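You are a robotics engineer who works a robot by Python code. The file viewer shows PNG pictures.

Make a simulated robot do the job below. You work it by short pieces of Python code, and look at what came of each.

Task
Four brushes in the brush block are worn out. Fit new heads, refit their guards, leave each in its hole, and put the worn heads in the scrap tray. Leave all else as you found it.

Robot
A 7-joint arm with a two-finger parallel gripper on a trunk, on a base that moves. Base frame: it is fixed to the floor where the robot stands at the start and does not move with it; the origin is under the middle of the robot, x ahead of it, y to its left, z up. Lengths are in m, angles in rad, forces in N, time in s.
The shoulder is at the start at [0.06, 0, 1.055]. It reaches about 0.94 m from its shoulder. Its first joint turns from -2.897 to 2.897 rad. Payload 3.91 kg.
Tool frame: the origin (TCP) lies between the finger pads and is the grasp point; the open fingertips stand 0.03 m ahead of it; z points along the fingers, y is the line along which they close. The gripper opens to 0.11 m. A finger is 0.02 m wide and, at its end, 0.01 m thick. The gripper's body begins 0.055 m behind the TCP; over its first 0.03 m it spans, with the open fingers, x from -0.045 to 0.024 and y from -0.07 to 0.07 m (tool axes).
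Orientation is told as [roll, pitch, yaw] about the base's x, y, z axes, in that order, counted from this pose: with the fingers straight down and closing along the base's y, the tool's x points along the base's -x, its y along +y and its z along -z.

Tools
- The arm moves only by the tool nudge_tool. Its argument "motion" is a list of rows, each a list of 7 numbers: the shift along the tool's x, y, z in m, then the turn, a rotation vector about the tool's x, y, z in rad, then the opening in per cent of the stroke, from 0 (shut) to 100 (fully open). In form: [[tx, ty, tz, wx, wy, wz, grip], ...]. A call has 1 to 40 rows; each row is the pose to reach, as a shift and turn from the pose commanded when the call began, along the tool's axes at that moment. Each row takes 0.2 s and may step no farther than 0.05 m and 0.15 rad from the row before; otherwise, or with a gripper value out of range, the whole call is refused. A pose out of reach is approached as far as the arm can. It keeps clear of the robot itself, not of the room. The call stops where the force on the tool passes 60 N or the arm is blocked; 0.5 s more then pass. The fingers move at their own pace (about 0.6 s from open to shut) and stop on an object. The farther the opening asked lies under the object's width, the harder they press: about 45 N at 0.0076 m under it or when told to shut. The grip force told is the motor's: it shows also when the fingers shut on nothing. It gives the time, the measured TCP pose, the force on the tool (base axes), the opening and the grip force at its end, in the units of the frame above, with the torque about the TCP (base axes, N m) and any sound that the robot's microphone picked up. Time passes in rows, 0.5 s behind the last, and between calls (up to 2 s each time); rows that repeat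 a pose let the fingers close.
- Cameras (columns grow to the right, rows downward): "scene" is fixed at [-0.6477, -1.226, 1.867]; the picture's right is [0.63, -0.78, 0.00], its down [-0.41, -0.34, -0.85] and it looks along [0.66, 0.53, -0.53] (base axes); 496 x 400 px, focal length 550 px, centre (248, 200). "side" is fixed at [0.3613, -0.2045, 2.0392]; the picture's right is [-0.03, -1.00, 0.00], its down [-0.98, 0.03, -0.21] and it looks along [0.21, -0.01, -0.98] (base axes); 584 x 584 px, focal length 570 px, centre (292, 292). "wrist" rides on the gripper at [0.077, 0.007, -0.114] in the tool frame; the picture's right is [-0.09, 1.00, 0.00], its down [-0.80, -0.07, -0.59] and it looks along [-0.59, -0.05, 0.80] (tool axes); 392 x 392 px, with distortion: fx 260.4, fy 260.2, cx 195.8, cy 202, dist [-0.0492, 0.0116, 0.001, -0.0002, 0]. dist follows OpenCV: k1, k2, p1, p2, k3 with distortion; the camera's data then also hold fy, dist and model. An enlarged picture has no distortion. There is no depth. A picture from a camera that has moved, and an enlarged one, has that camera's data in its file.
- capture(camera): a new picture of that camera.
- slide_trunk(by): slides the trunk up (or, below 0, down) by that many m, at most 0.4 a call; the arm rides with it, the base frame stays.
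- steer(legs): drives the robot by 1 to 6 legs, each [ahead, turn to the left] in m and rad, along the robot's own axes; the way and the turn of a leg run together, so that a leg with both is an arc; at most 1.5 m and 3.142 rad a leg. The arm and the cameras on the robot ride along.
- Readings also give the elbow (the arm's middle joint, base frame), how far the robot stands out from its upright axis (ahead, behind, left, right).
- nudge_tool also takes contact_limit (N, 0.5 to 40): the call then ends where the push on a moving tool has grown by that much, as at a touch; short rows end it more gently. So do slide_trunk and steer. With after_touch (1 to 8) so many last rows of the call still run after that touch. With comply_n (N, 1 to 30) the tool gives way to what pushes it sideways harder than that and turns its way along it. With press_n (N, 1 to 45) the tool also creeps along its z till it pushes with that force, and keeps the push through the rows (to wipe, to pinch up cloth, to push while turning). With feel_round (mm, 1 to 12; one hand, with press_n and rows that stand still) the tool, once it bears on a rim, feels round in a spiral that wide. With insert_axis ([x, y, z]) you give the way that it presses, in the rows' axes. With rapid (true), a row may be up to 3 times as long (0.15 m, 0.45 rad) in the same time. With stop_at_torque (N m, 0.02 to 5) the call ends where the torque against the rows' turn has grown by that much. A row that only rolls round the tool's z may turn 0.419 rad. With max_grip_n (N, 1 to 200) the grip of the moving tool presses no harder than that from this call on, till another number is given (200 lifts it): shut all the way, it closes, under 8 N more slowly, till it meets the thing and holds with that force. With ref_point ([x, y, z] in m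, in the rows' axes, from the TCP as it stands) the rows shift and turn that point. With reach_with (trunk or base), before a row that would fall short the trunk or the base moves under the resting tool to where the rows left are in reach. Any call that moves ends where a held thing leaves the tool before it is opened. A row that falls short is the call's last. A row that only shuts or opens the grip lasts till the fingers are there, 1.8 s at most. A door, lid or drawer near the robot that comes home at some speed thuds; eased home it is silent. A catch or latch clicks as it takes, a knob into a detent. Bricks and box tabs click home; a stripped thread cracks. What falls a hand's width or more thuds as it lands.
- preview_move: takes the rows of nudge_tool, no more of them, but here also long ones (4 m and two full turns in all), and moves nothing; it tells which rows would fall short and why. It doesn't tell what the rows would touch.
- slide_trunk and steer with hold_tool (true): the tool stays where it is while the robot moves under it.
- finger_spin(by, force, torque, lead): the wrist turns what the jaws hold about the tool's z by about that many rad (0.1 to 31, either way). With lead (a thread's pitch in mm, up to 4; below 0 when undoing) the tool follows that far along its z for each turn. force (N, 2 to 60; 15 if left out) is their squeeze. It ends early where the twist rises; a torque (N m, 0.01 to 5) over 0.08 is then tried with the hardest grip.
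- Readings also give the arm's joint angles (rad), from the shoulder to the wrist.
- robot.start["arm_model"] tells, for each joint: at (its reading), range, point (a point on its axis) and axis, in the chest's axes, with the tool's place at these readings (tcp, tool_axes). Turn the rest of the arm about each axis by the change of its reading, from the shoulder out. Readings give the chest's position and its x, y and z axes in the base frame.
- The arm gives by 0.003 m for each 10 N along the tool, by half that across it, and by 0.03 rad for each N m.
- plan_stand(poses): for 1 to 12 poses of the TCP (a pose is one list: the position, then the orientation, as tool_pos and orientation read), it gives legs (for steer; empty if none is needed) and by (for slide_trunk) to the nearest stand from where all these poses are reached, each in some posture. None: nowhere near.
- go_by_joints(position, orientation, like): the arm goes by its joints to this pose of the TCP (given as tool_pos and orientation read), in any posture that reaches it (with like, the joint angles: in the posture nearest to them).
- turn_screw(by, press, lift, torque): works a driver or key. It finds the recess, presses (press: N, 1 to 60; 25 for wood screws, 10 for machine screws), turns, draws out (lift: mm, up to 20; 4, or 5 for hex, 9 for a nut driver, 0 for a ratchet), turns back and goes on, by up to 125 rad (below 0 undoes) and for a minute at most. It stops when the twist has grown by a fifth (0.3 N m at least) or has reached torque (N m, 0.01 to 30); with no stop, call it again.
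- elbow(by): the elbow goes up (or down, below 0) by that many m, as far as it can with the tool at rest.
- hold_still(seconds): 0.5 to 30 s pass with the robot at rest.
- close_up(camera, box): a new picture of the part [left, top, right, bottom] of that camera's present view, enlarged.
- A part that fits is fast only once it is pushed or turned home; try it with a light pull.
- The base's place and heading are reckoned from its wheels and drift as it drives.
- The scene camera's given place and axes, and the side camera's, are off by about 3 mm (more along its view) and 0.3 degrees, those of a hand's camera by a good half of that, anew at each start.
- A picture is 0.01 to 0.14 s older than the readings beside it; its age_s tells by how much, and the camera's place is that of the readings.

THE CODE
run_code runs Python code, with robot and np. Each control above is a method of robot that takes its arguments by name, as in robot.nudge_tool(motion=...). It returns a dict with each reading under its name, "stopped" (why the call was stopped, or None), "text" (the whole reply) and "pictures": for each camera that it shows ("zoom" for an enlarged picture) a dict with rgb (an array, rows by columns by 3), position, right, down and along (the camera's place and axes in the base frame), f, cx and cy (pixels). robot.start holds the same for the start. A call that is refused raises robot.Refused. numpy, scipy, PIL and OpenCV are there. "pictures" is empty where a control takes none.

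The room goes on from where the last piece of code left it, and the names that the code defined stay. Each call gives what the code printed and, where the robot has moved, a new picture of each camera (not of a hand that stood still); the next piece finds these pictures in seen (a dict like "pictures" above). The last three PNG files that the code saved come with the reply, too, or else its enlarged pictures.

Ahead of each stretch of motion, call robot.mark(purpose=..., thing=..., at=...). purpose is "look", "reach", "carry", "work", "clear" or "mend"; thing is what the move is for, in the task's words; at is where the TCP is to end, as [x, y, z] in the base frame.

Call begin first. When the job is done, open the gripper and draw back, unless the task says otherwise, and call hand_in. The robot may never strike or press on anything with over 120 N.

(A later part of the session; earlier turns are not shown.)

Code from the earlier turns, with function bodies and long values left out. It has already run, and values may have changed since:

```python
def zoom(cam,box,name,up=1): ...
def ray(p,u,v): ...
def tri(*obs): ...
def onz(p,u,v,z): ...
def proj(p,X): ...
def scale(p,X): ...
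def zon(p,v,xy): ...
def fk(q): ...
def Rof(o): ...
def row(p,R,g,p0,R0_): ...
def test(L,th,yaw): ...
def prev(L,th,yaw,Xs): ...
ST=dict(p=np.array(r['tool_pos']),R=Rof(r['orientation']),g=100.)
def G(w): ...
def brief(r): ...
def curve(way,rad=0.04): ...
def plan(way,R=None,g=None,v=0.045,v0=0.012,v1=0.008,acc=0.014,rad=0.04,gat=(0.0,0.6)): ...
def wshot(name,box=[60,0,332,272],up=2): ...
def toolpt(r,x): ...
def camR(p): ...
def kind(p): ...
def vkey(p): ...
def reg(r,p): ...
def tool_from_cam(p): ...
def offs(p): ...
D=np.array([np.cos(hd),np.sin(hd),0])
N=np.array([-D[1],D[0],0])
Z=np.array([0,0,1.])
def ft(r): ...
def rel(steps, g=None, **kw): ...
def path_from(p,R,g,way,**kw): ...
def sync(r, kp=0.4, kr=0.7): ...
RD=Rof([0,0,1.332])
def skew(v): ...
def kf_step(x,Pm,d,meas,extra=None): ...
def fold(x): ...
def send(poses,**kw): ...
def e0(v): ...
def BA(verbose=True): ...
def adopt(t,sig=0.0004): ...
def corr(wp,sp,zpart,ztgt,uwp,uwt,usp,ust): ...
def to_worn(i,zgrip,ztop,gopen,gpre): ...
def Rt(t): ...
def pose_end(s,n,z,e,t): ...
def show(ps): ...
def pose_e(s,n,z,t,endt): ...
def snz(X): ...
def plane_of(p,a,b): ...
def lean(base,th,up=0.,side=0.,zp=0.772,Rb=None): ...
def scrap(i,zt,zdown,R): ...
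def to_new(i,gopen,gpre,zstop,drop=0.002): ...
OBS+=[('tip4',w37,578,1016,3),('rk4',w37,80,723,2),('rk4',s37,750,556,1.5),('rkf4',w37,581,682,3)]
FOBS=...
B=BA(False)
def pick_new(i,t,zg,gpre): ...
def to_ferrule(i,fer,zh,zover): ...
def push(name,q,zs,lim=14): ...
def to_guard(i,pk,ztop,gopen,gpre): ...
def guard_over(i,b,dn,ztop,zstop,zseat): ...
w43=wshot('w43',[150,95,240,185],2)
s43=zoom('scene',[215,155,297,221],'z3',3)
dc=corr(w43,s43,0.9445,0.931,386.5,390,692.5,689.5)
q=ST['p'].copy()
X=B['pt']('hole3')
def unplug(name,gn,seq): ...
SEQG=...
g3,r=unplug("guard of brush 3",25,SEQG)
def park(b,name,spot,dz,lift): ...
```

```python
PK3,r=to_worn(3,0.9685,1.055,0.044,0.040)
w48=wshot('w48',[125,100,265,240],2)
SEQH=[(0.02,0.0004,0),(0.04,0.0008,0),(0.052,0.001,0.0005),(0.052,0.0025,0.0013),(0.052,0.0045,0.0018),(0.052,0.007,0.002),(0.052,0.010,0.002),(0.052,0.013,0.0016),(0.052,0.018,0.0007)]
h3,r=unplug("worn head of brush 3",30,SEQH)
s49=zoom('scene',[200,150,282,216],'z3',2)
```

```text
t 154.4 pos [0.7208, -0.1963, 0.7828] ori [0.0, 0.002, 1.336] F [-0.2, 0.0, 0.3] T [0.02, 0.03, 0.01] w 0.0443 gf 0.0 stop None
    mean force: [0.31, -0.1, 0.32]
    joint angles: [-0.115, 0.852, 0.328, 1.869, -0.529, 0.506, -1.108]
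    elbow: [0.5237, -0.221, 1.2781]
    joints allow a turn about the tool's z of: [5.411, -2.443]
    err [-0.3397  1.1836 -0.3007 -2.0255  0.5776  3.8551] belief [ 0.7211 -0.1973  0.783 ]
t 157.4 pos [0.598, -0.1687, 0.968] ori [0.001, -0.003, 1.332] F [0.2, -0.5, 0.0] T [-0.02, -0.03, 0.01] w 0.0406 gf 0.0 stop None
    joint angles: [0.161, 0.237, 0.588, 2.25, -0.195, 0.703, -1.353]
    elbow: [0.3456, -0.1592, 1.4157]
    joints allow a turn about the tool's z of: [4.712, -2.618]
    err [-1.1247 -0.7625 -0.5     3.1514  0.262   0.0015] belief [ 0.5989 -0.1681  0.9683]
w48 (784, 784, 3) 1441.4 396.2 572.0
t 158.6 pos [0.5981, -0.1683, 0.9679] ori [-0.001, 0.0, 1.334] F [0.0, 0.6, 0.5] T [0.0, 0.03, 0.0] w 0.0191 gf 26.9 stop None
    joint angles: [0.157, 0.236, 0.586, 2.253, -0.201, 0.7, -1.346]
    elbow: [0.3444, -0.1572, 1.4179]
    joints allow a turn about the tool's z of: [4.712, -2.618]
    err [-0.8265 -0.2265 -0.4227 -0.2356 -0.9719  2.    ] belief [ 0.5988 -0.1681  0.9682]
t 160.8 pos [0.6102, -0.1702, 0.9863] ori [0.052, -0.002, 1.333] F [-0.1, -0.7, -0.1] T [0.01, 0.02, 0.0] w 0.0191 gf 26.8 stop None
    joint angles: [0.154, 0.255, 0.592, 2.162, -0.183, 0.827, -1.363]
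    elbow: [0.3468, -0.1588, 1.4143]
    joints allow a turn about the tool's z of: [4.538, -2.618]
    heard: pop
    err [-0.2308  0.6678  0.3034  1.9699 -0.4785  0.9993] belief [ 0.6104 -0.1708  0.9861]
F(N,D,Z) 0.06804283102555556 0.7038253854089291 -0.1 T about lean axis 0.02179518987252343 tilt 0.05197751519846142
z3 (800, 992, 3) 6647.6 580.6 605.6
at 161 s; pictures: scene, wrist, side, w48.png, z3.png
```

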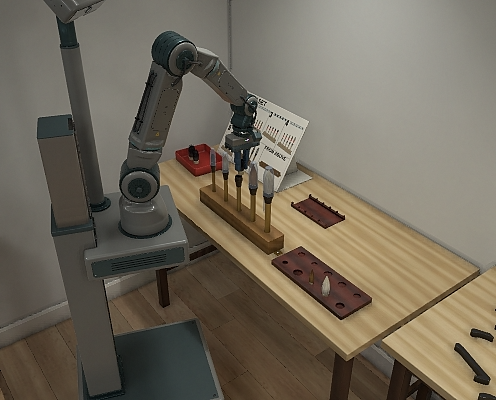

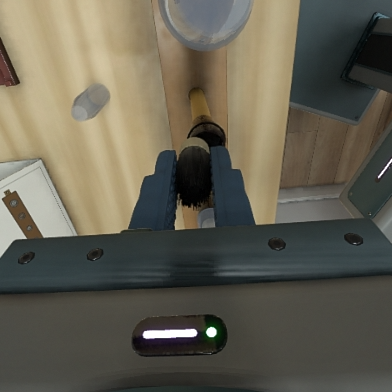

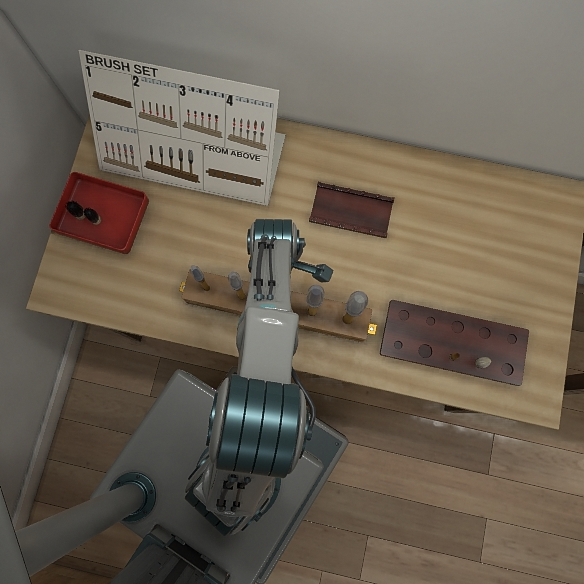

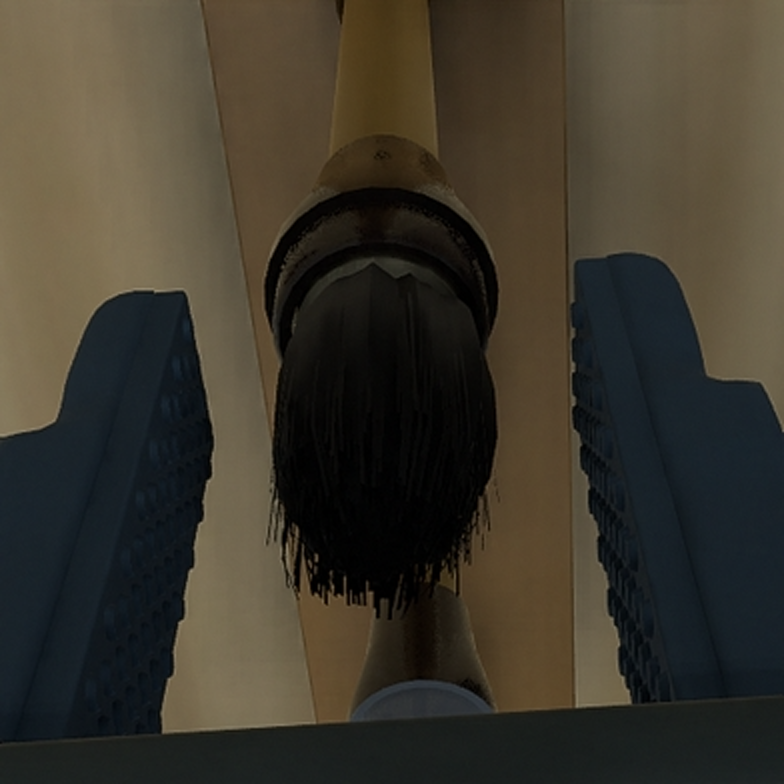

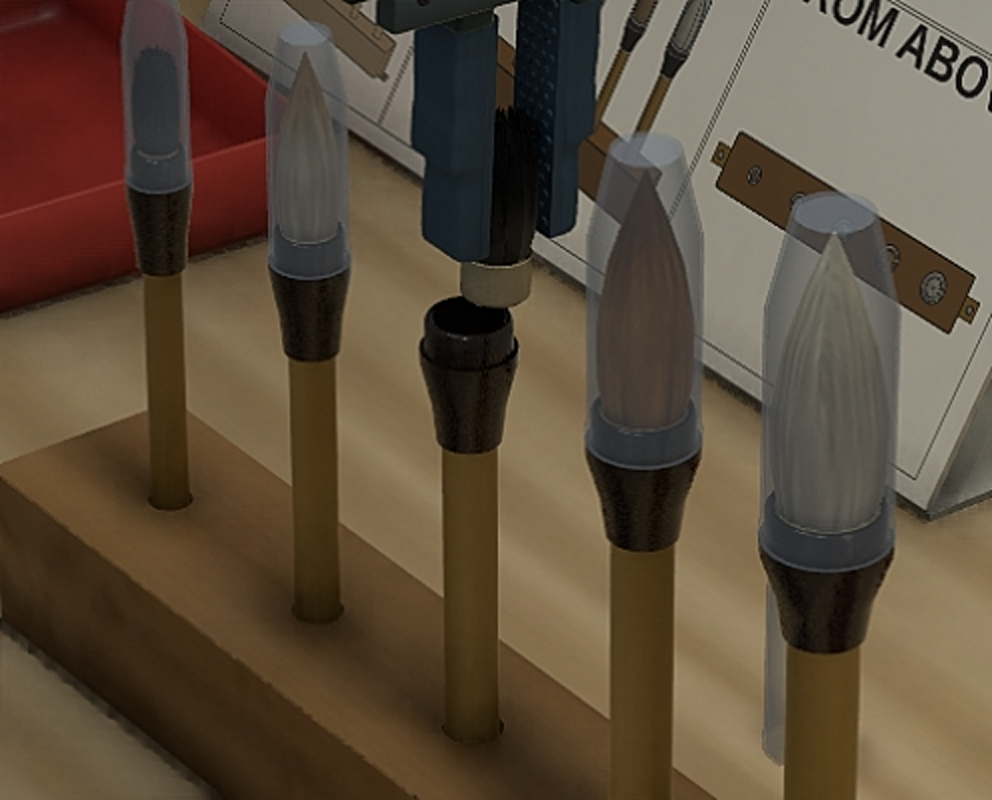

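```python
r=scrap(3,1.075,0.795,RD)
s50=zoom('scene',[200,150,282,216],'z3',2)
w50=wshot('w50',[85,20,305,240],2)
t50=zoom('side',[230,225,327,322],'z1',2)
```

```text
t 165.2 pos [0.8076, 0.2266, 0.7956] ori [0.005, 0.001, 1.333] F [0.8, -1.0, -0.1] T [0.05, 0.0, -0.01] w 0.0191 gf 26.6 stop None
    joint angles: [-0.85, 1.155, 0.478, 1.155, -0.539, 0.955, -0.527]
    elbow: [0.5842, 0.0167, 1.1781]
    joints allow a turn about the tool's z of: [4.189, -2.618]
    err [-0.7145  1.9217  0.6     0.2085  5.0948  0.9975] belief [0.8081 0.2251 0.7952]
z3 (800, 992, 3) 6647.6 580.6 605.6
w50 (784, 784, 3) 899.6 394.4 650.4
z1 (1168, 1168, 3) 6867.2 746.6 806.8
at 165 s; pictures: scene, wrist, side, z3.png, w50.png, z1.png
```

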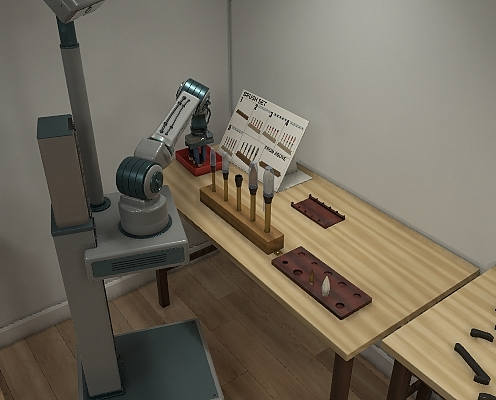

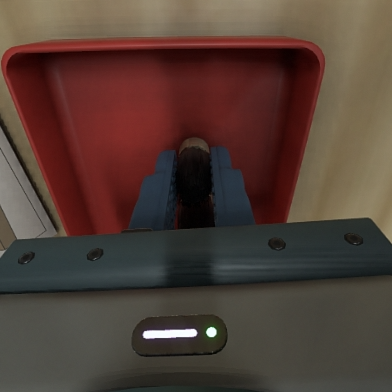

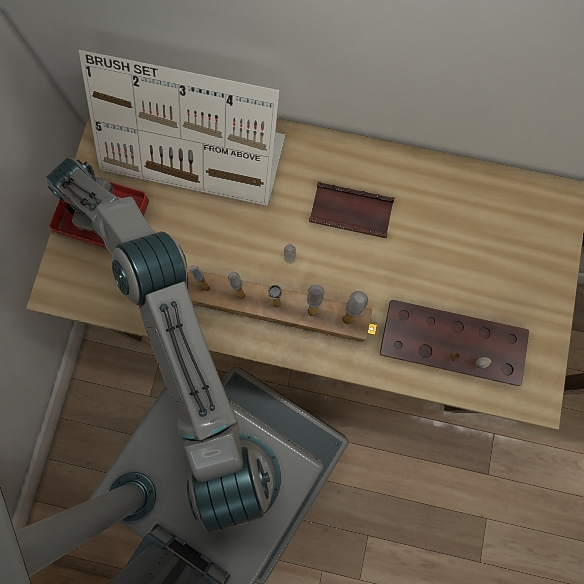

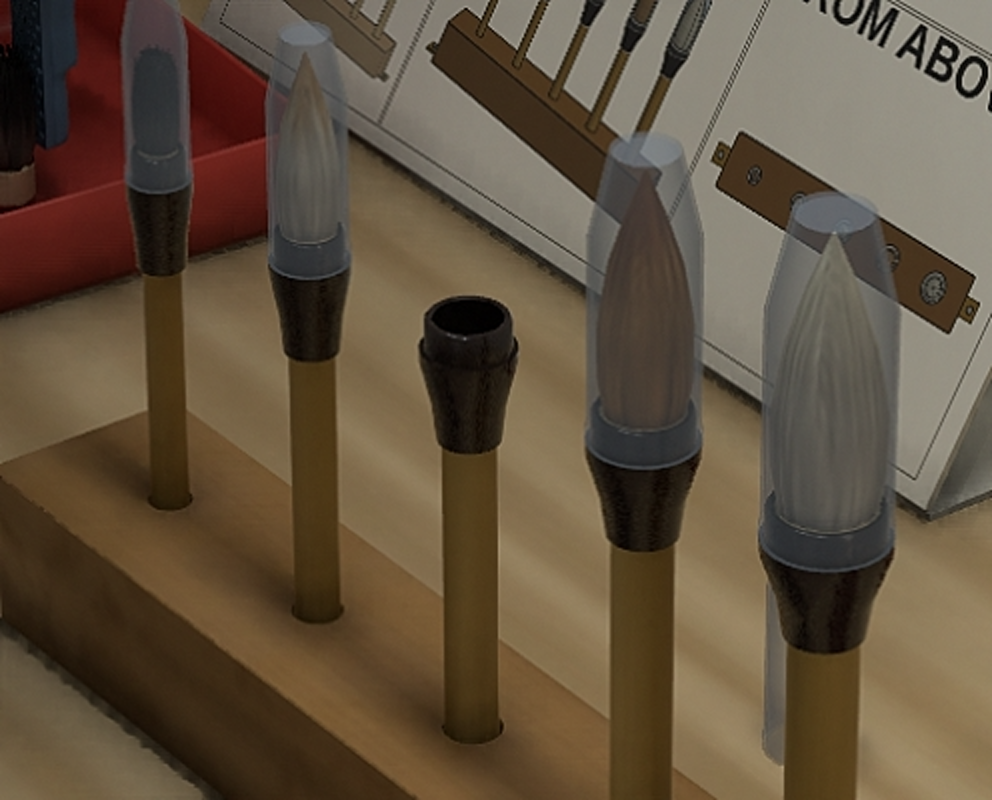

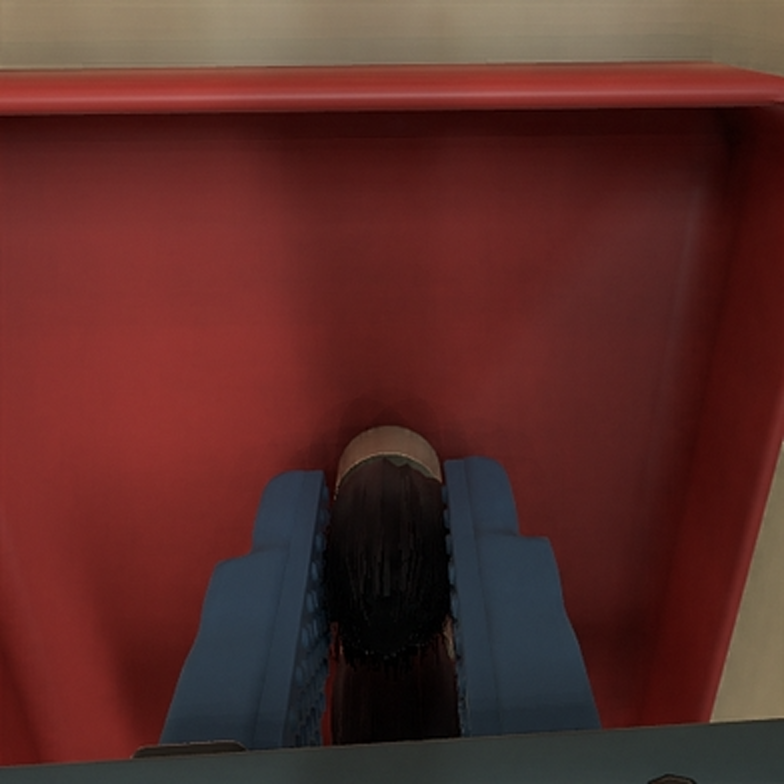

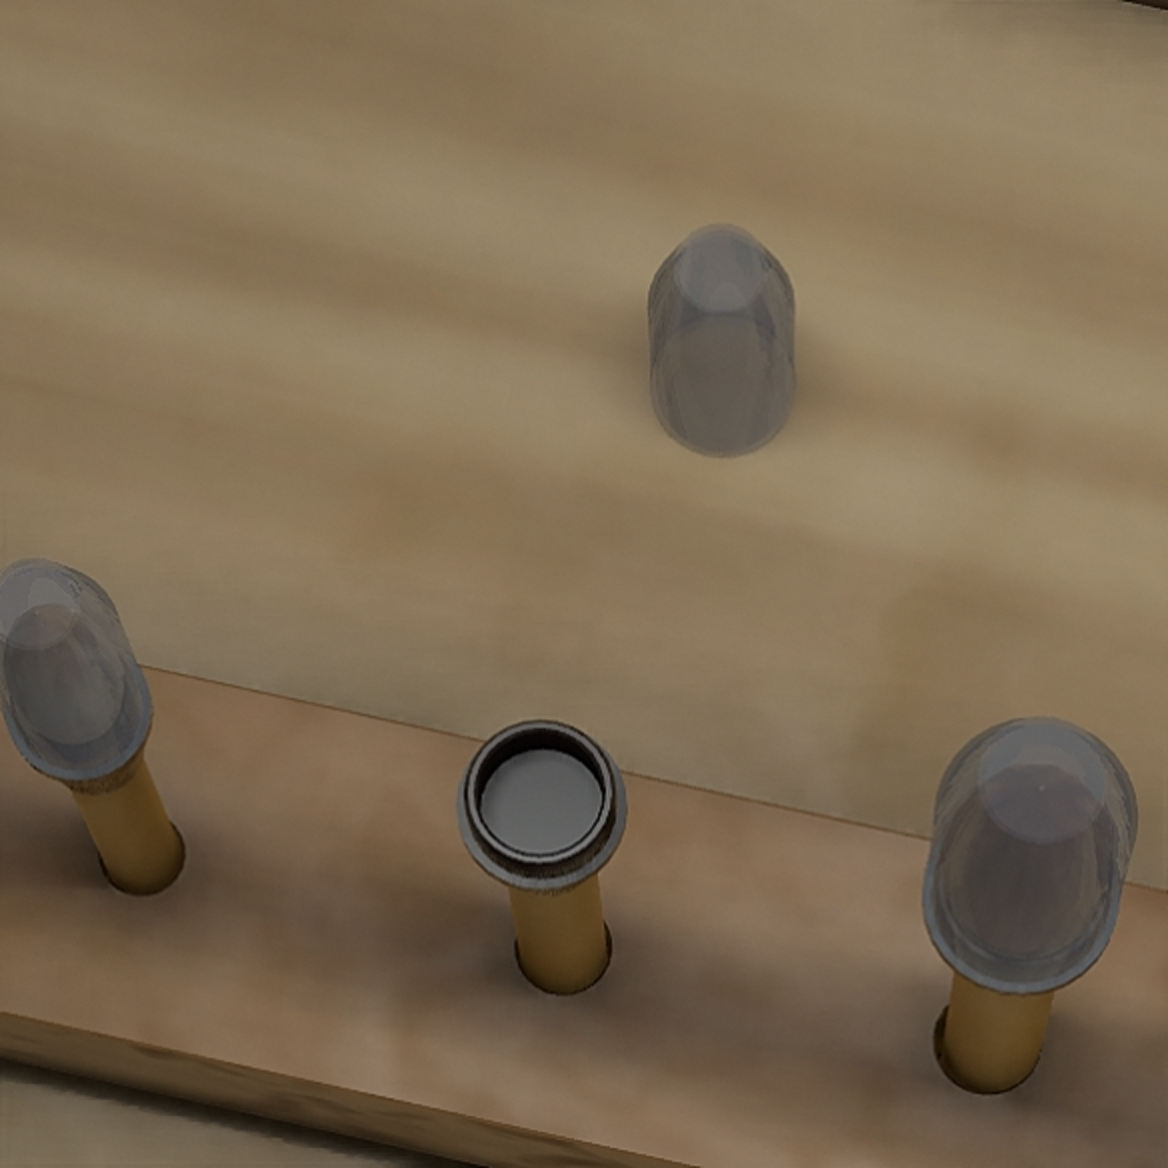

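```python
fer3=tri((B['fix'](t50),540.5,791),(B['fix'](s50),468.5,319));print('ferrule3',fer3,B['pt']('hole3'));fer3=fer3[0]
gb=onz(B['fix'](t50),723,386,0.7412);gt=onz(B['fix'](t50),721,268,0.7412+0.081);print(gb,gt,PK3);GP3=(gb+gt)/2
r=to_new(3,0.036,0.042,0.828,drop=0.0025)
w51=wshot('w51',[95,20,295,220],3);reg(r,w51)
s51=zoom('scene',[280,240,362,306],'z3',2)
for k in ('tip3','rkf3','rkf4','rk3'): print(k,proj(B['fix'](w51),B['pt'](k)))
```

```text
ferrule3 (array([ 0.599 , -0.168 ,  0.9323]), [0.0002, 0.0002]) [ 0.5991 -0.1679  0.7946]
[ 0.7204 -0.1986  0.7412] [ 0.7206 -0.1988  0.8222] [ 0.7211 -0.1973  0.783 ]
t 165.9 pos [0.808, 0.2253, 0.7932] ori [0.002, -0.006, 1.332] F [-1.0, 0.7, 0.2] T [0.02, -0.01, 0.02] w 0.0362 gf 0.0 stop None
    joint angles: [-0.846, 1.154, 0.476, 1.168, -0.541, 0.935, -0.522]
    elbow: [0.5847, 0.0171, 1.1823]
    joints allow a turn about the tool's z of: [4.189, -2.618]
    err [-0.0572  0.2344  0.503   6.0177  0.3937 -0.3642] belief [0.808  0.2251 0.7928]
lowest over the row 1.0714623684491171 29
t 172.1 pos [0.464, -0.6197, 0.8274] ori [-0.001, -0.002, 1.33] F [0.5, -0.4, 0.1] T [-0.01, 0.01, -0.01] w 0.0417 gf 0.0 stop None
    joint angles: [0.721, 0.88, 0.192, 1.553, -0.22, 0.731, -2.342]
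    elbow: [0.3343, -0.3988, 1.2691]
    joints allow a turn about the tool's z of: [6.283, -1.222]
    err [ 0.1704  0.8893 -0.6     1.7053 -1.4464 -2.001 ] belief [ 0.4638 -0.6204  0.8278]
w51 (1176, 1176, 3) 1485.9 592.2 1071.9
z3 (800, 992, 3) 6647.6 -387.2 -483.2
tip3 [ 570.7341 1000.7896]
rkf3 [575.7167 694.9538]
rkf4 [520.2213 146.1295]
rk3 [ 57.908  739.0536]
at 172 s; pictures: scene, wrist, side, w51.png, z3.png
```

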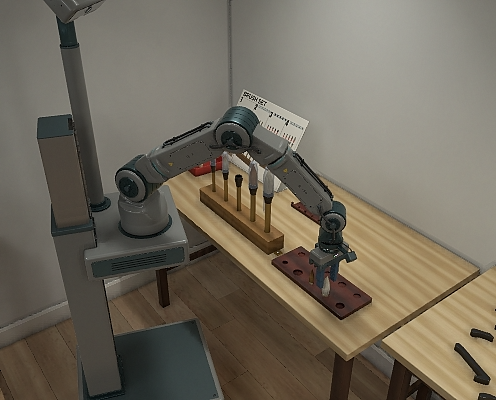

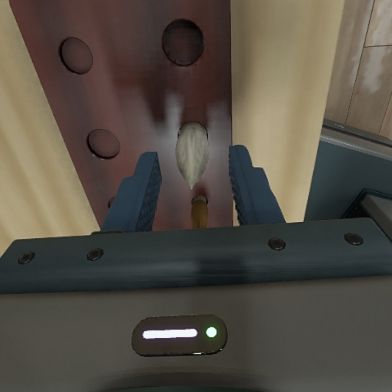

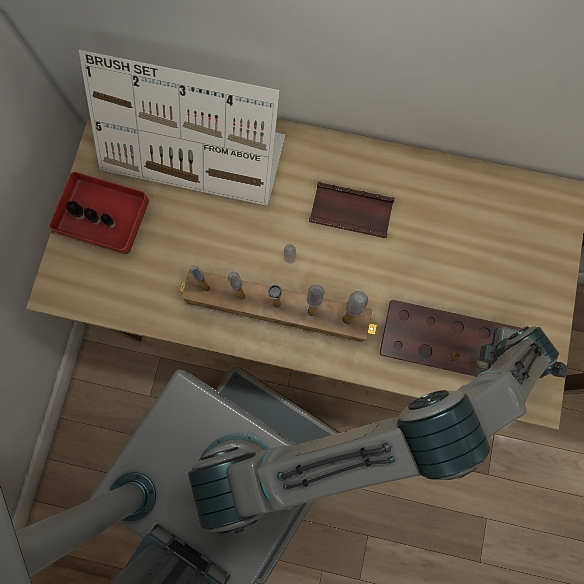

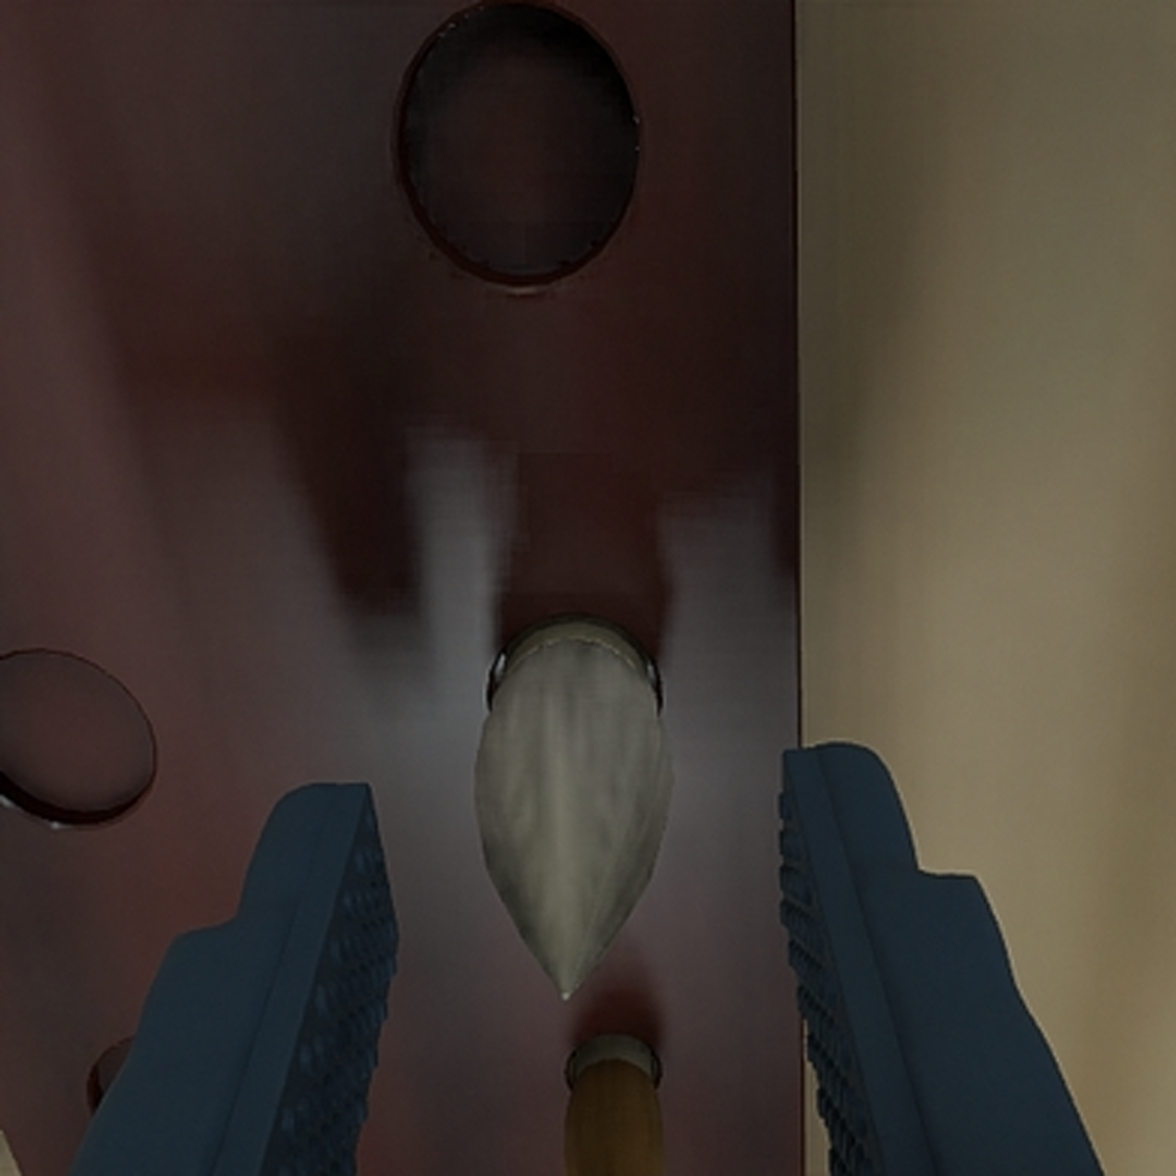

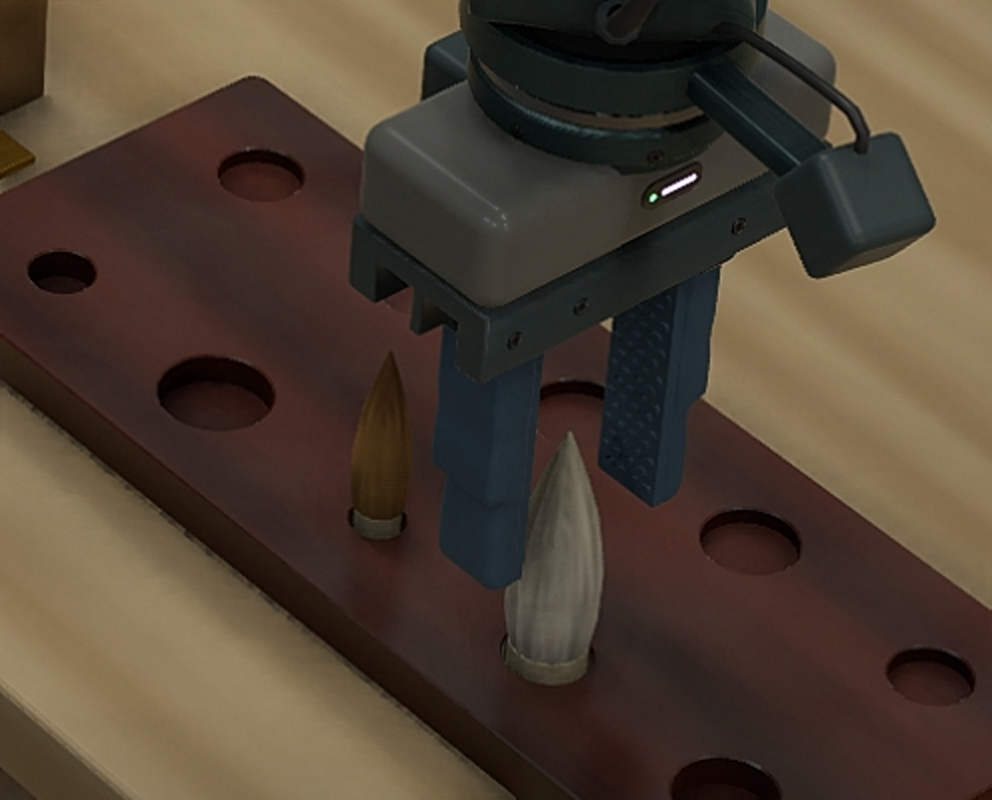

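```python
OBS+=[('tip3',w51,566,997,3),('rkf3',w51,575,694,3),('rkf4',w51,516,146,4),('rkf1',s51,215,392,1.5),('rk3',s51,750,541,1.5)]
FOBS+=[(s51,r,-1,-1,598,465,2),(s51,r,1,-1,653,506,2),(s51,r,1,1,521,579,3)]
B=BA(False);t,R=B['tool'](w51);print('tool',t,'belief',ST['p'],'tip in tool',R.T@(B['pt']('tip3')-t),R.T@(B['pt']('rkf3')-t))
r=pick_new(3,t,0.796,0.034)
assert abs(r['gripper_width']-0.0205)<0.003 and not r['stopped']
r=to_ferrule(3,fer3,0.987,1.115)
w52=wshot('w52',[150,95,240,185],3);reg(r,w52)
s52=zoom('scene',[200,150,282,216],'z3',3)
```

```text
fres 3 [ 0.5281 -9.3704]
tool [ 0.4628 -0.6207  0.8281] belief [ 0.4638 -0.6204  0.8278] tip in tool [-0.0004 -0.0012  0.0018] [-0.0003 -0.0014  0.0738]
t 174.1 pos [0.4648, -0.6193, 0.7976] ori [-0.002, -0.002, 1.33] F [0.5, -0.5, 0.4] T [-0.01, 0.01, 0.04] w 0.0206 gf 26.7 stop None
    joint angles: [0.712, 0.937, 0.185, 1.546, -0.234, 0.681, -2.332]
    elbow: [0.3368, -0.4071, 1.2508]
    joints allow a turn about the tool's z of: [6.283, -1.222]
    err [ 0.6686  1.3078  1.6     1.4678 -2.4178 -2.002 ] belief [ 0.4643 -0.6202  0.7965]
lowest over brush5 1.1148980053479751
t 178.7 pos [0.6004, -0.1683, 0.9875] ori [-0.002, -0.002, 1.33] F [0.0, 0.0, -0.4] T [0.02, -0.02, 0.0] w 0.0206 gf 26.6 stop None
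    joint angles: [0.175, 0.202, 0.6, 2.229, -0.164, 0.749, -1.375]
    elbow: [0.3345, -0.1505, 1.4208]
    joints allow a turn about the tool's z of: [4.538, -2.618]
    err [ 1.4362 -0.3339  0.5     1.4678 -2.4178 -2.002 ] belief [ 0.5994 -0.1681  0.9872]
w52 (1176, 1176, 3) 3354.6000000000004 597.9000000000001 1394.4
z3 (1200, 1488, 3) 9971.400000000001 870.9000000000001 908.4000000000001
at 179 s; pictures: scene, wrist, side, w52.png, z3.png
```

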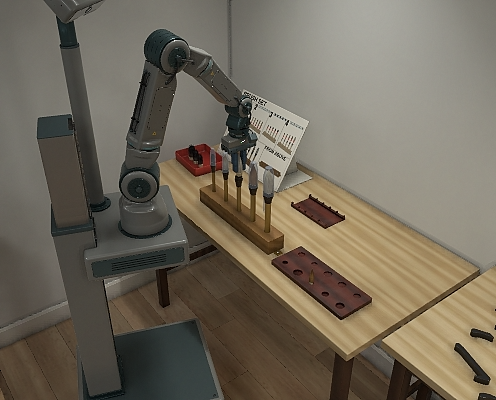

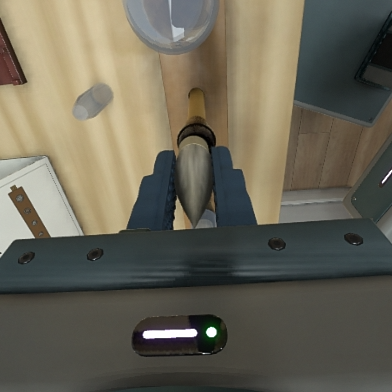

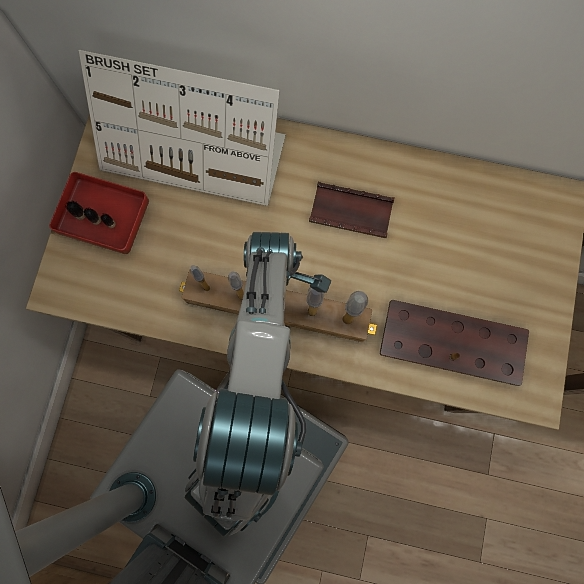

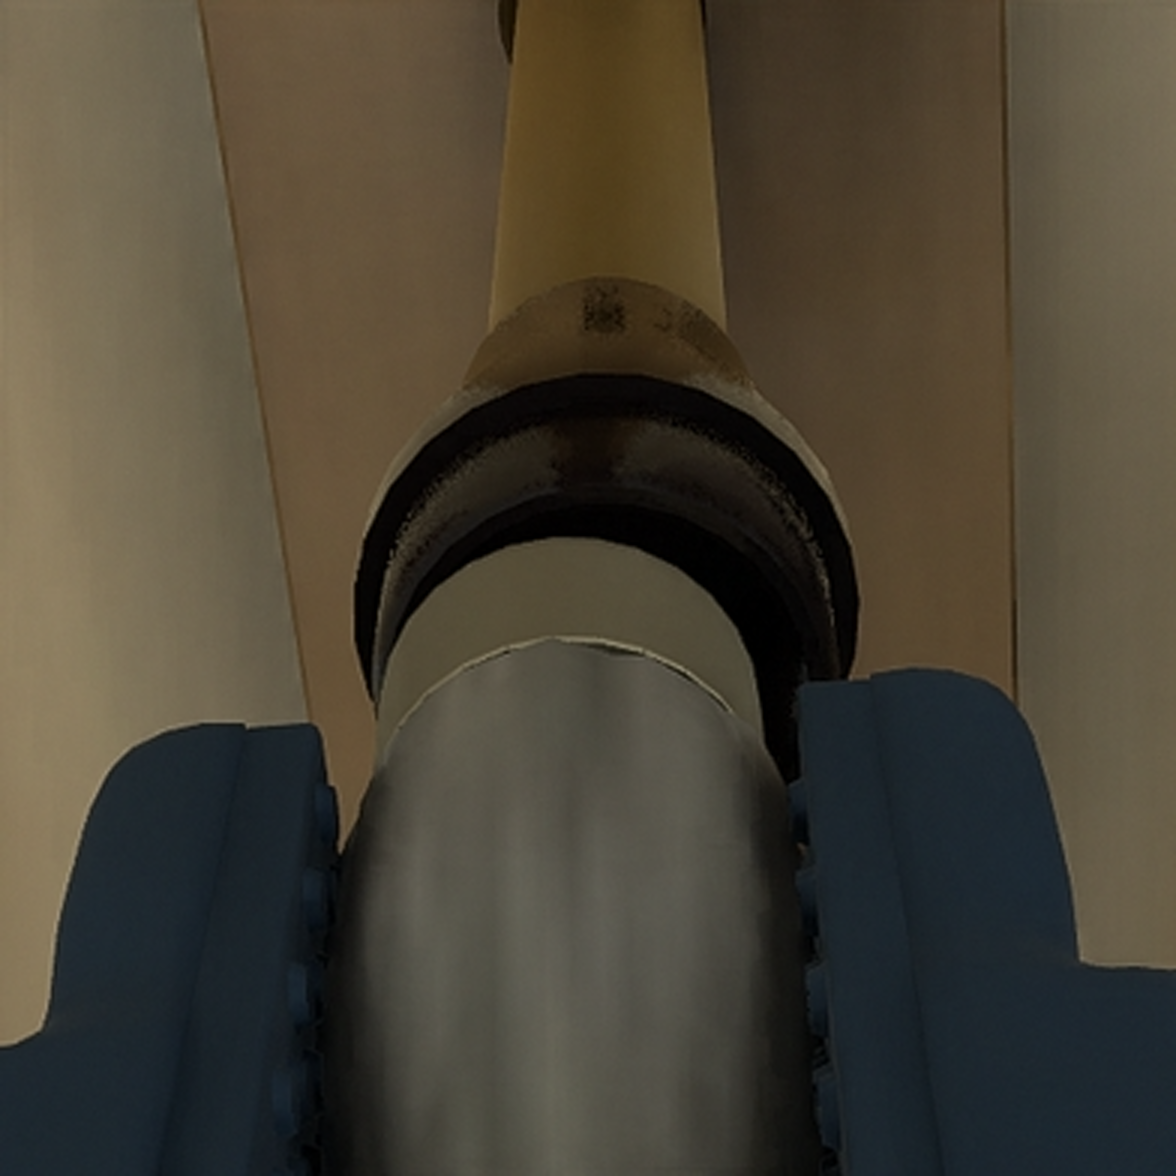

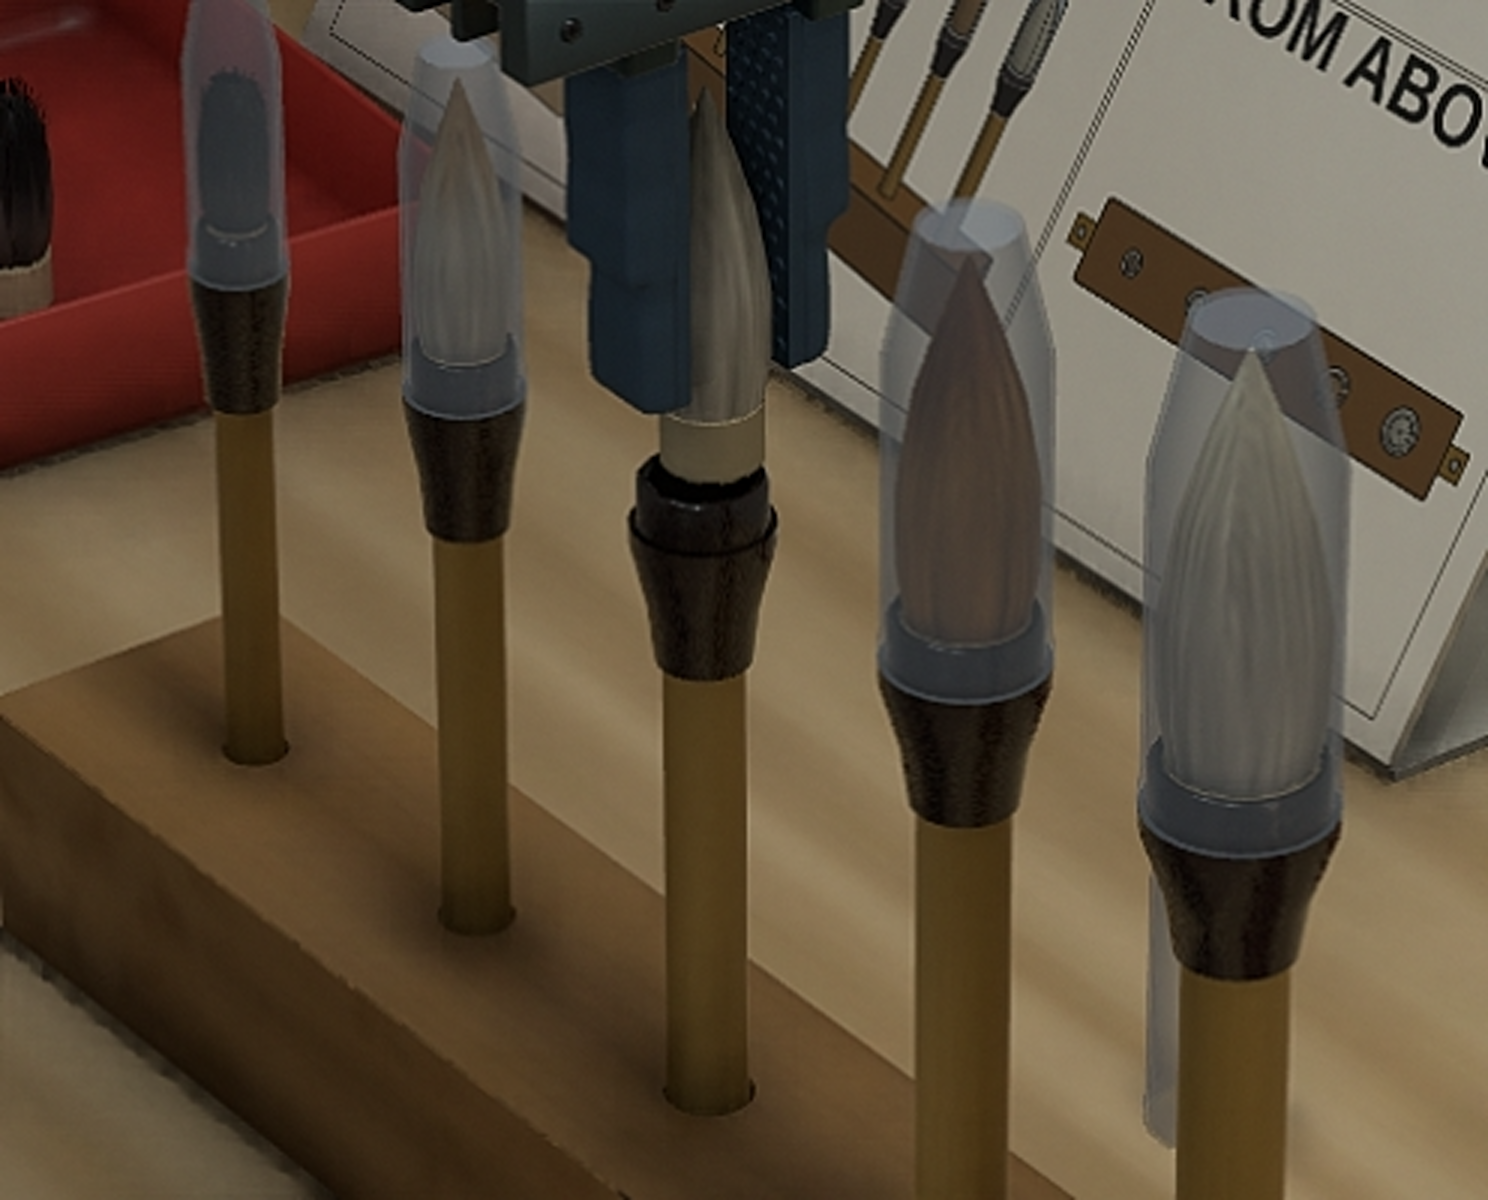

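```python
dc=corr(w52,s52,0.937,0.923,569.5,606.5,712,703)
q=ST['p']+dc
r=send([(q-0.001*Z,RD,0.),(q-0.0025*Z,RD,0.)])
w53=wshot('w53',[150,95,240,185],3);reg(r,w53)
s53=zoom('scene',[200,150,282,216],'z3',3)
```

```text
corr N,D mm [-1.917 -0.393] raw [ 1.9438 -1.7846]
t 179.4 pos [0.5985, -0.1676, 0.9843] ori [-0.002, -0.002, 1.33] F [-0.3, -0.5, -0.4] T [0.03, 0.0, 0.0] w 0.0206 gf 26.6 stop None
    joint angles: [0.175, 0.202, 0.599, 2.238, -0.166, 0.742, -1.374]
    elbow: [0.3347, -0.1502, 1.4226]
    joints allow a turn about the tool's z of: [4.538, -2.618]
    err [ 0.8213 -0.3316 -0.3726  1.4678 -2.4178 -2.002 ] belief [ 0.5979 -0.1674  0.9846]
w53 (1176, 1176, 3) 3354.6000000000004 597.9000000000001 1394.4
z3 (1200, 1488, 3) 9971.400000000001 870.9000000000001 908.4000000000001
at 179 s; pictures: scene, wrist, side, w53.png, z3.png
```

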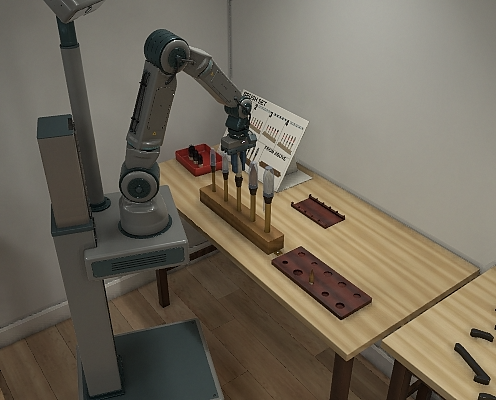

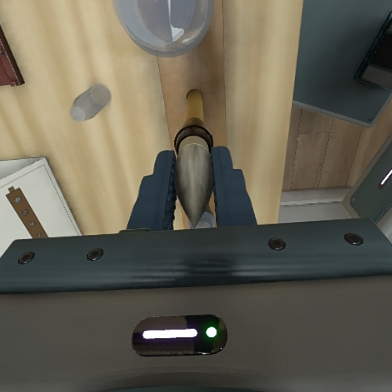

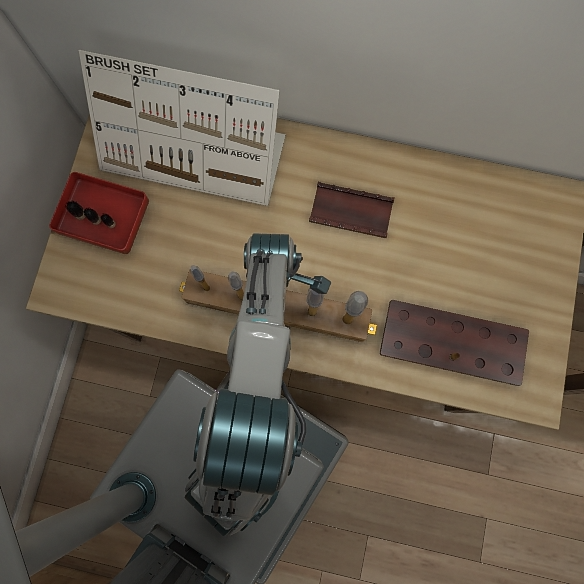

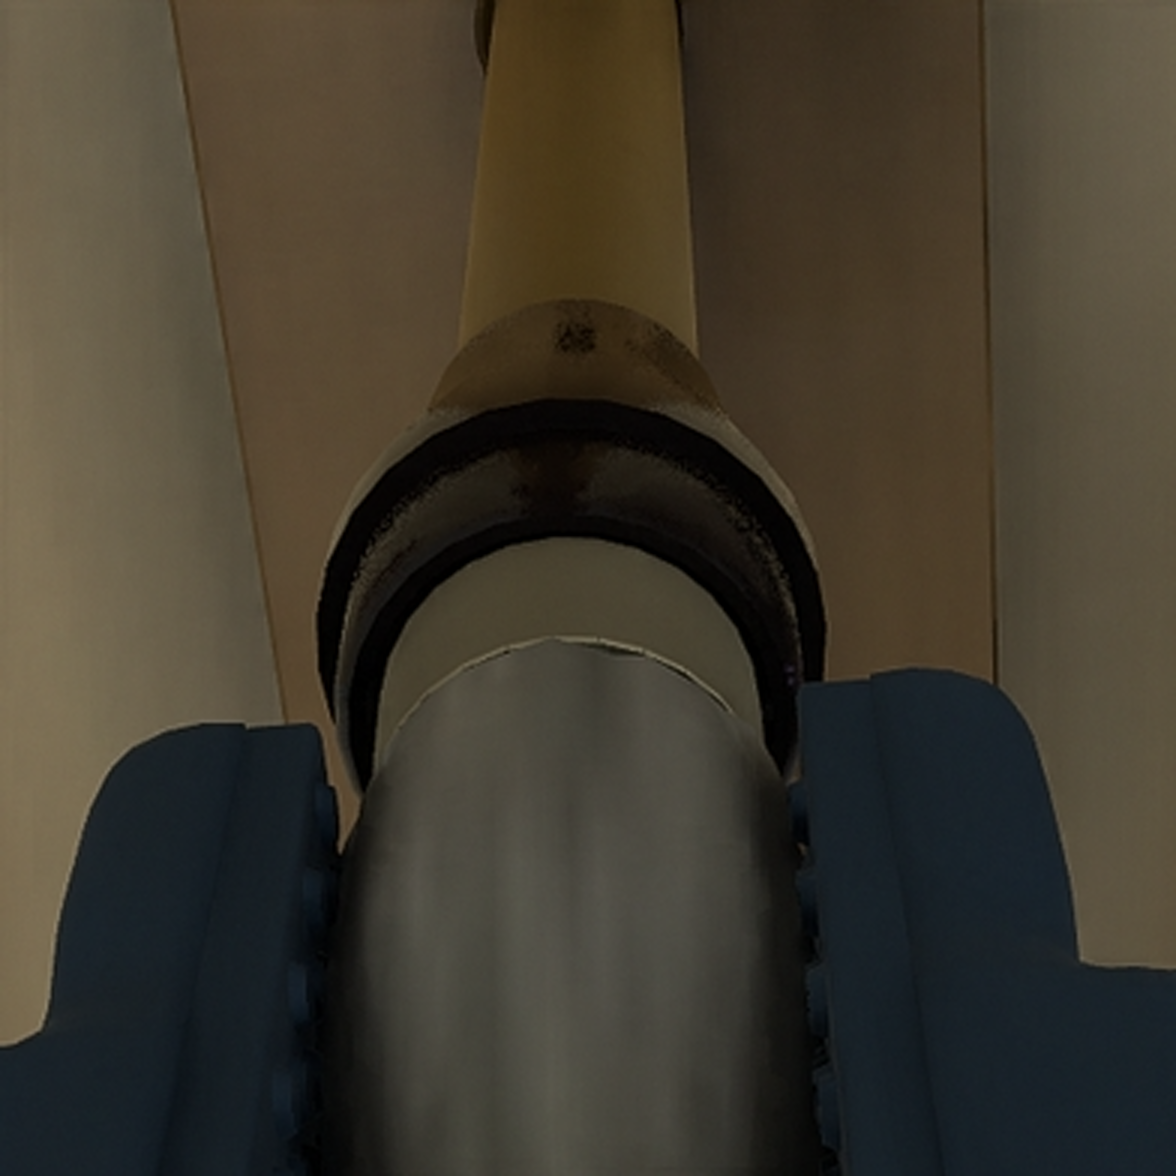

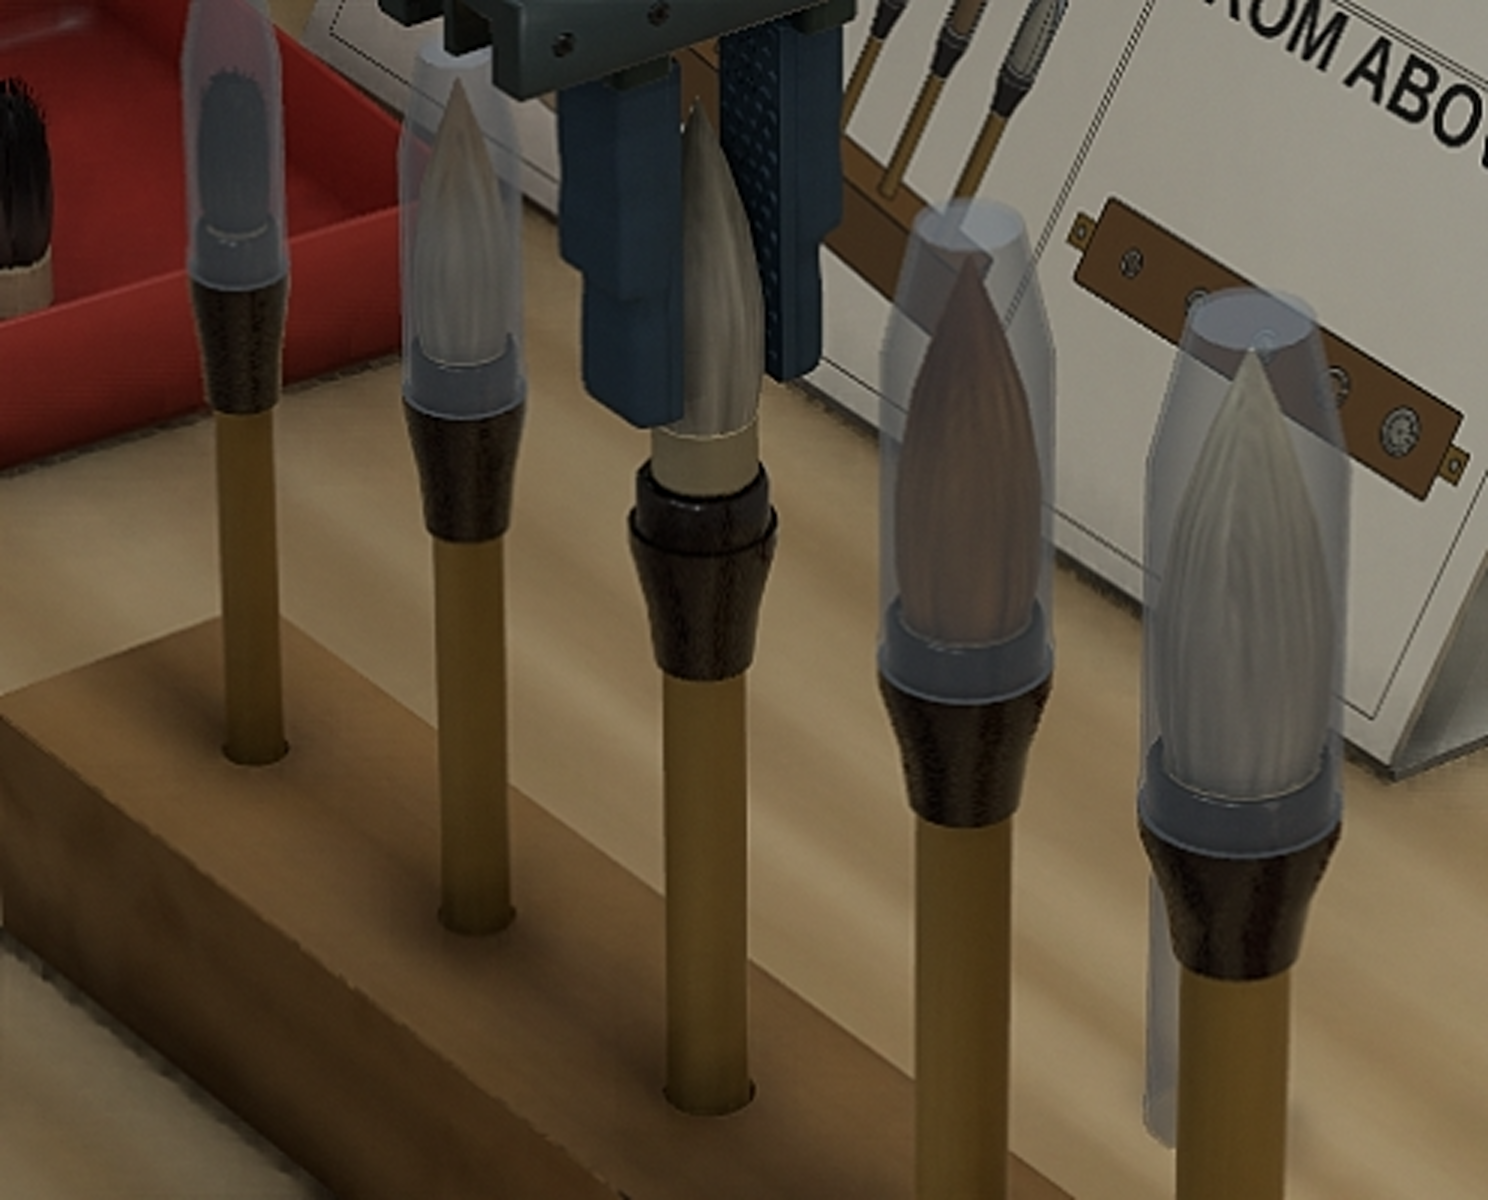

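```python
dc=corr(w53,s53,0.934,0.923,569.5,572,705,703)
r=push("new head for brush 3",ST['p']+dc,(0.982,0.978,0.974,0.971,0.969,0.967,0.965,0.963))
s54=zoom('scene',[200,150,282,216],'z2',2)
assert 'snap' in r['text']
b3,r=to_guard(3,np.r_[GP3[:2],0.784],1.065,0.042,0.044)
w55=wshot('w55',[125,100,265,240],2)
```

```text
corr N,D mm [ 0.046  -0.8344] raw [ 0.0291 -0.4505]
t 181.6 pos [0.5984, -0.1656, 0.9699] ori [-0.001, -0.002, 1.33] F [0.0, 0.6, 2.4] T [-0.02, 0.01, 0.0] w 0.0206 gf 26.3 stop stopped in row 8: the force on the tool changed by as much as was asked; the commanded pose now lies on the row's line, as far along as the tool got
    joint angles: [0.155, 0.234, 0.588, 2.251, -0.199, 0.703, -1.34]
    elbow: [0.3448, -0.1565, 1.4178]
    joints allow a turn about the tool's z of: [4.712, -2.618]
    heard: snap
    stopped in row 8: the force on the tool changed by as much as was asked; the commanded pose now lies on the row's line, as far along as the tool got
    err [ 0.2563  0.9522  0.      1.7053 -1.4464 -2.001 ] belief [ 0.5981 -0.1666  0.9699]
z2 (800, 992, 3) 6647.6 580.6 605.6
t 182.1 pos [0.5984, -0.1655, 0.9698] ori [-0.001, 0.0, 1.33] F [0.1, 0.1, 0.4] T [-0.02, 0.01, 0.0] w 0.0419 gf 0.0 stop None
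    mean force: [0.11, -0.29, 0.61]
    joint angles: [0.155, 0.234, 0.588, 2.251, -0.199, 0.703, -1.34]
    elbow: [0.3448, -0.1565, 1.4178]
    joints allow a turn about the tool's z of: [4.712, -2.618]
    err [ 0.2563  1.0522 -0.1    -0.2375 -0.9714 -2.    ] belief [ 0.5982 -0.1663  0.9698]
t 185.3 pos [0.7215, -0.1993, 0.7839] ori [-0.002, 0.005, 1.327] F [-0.2, -0.1, 0.0] T [0.03, -0.01, 0.0] w 0.0438 gf 0.1 stop None
    joint angles: [-0.108, 0.853, 0.332, 1.868, -0.534, 0.51, -1.105]
    elbow: [0.5233, -0.2248, 1.2778]
    joints allow a turn about the tool's z of: [5.411, -2.443]
    err [ 0.9808 -0.5797 -0.1    -5.3331 -0.7472 -4.995 ] belief [ 0.7207 -0.1989  0.784 ]
w55 (784, 784, 3) 1441.4 396.2 572.0
at 185 s; pictures: scene, wrist, side, z2.png, w55.png
```

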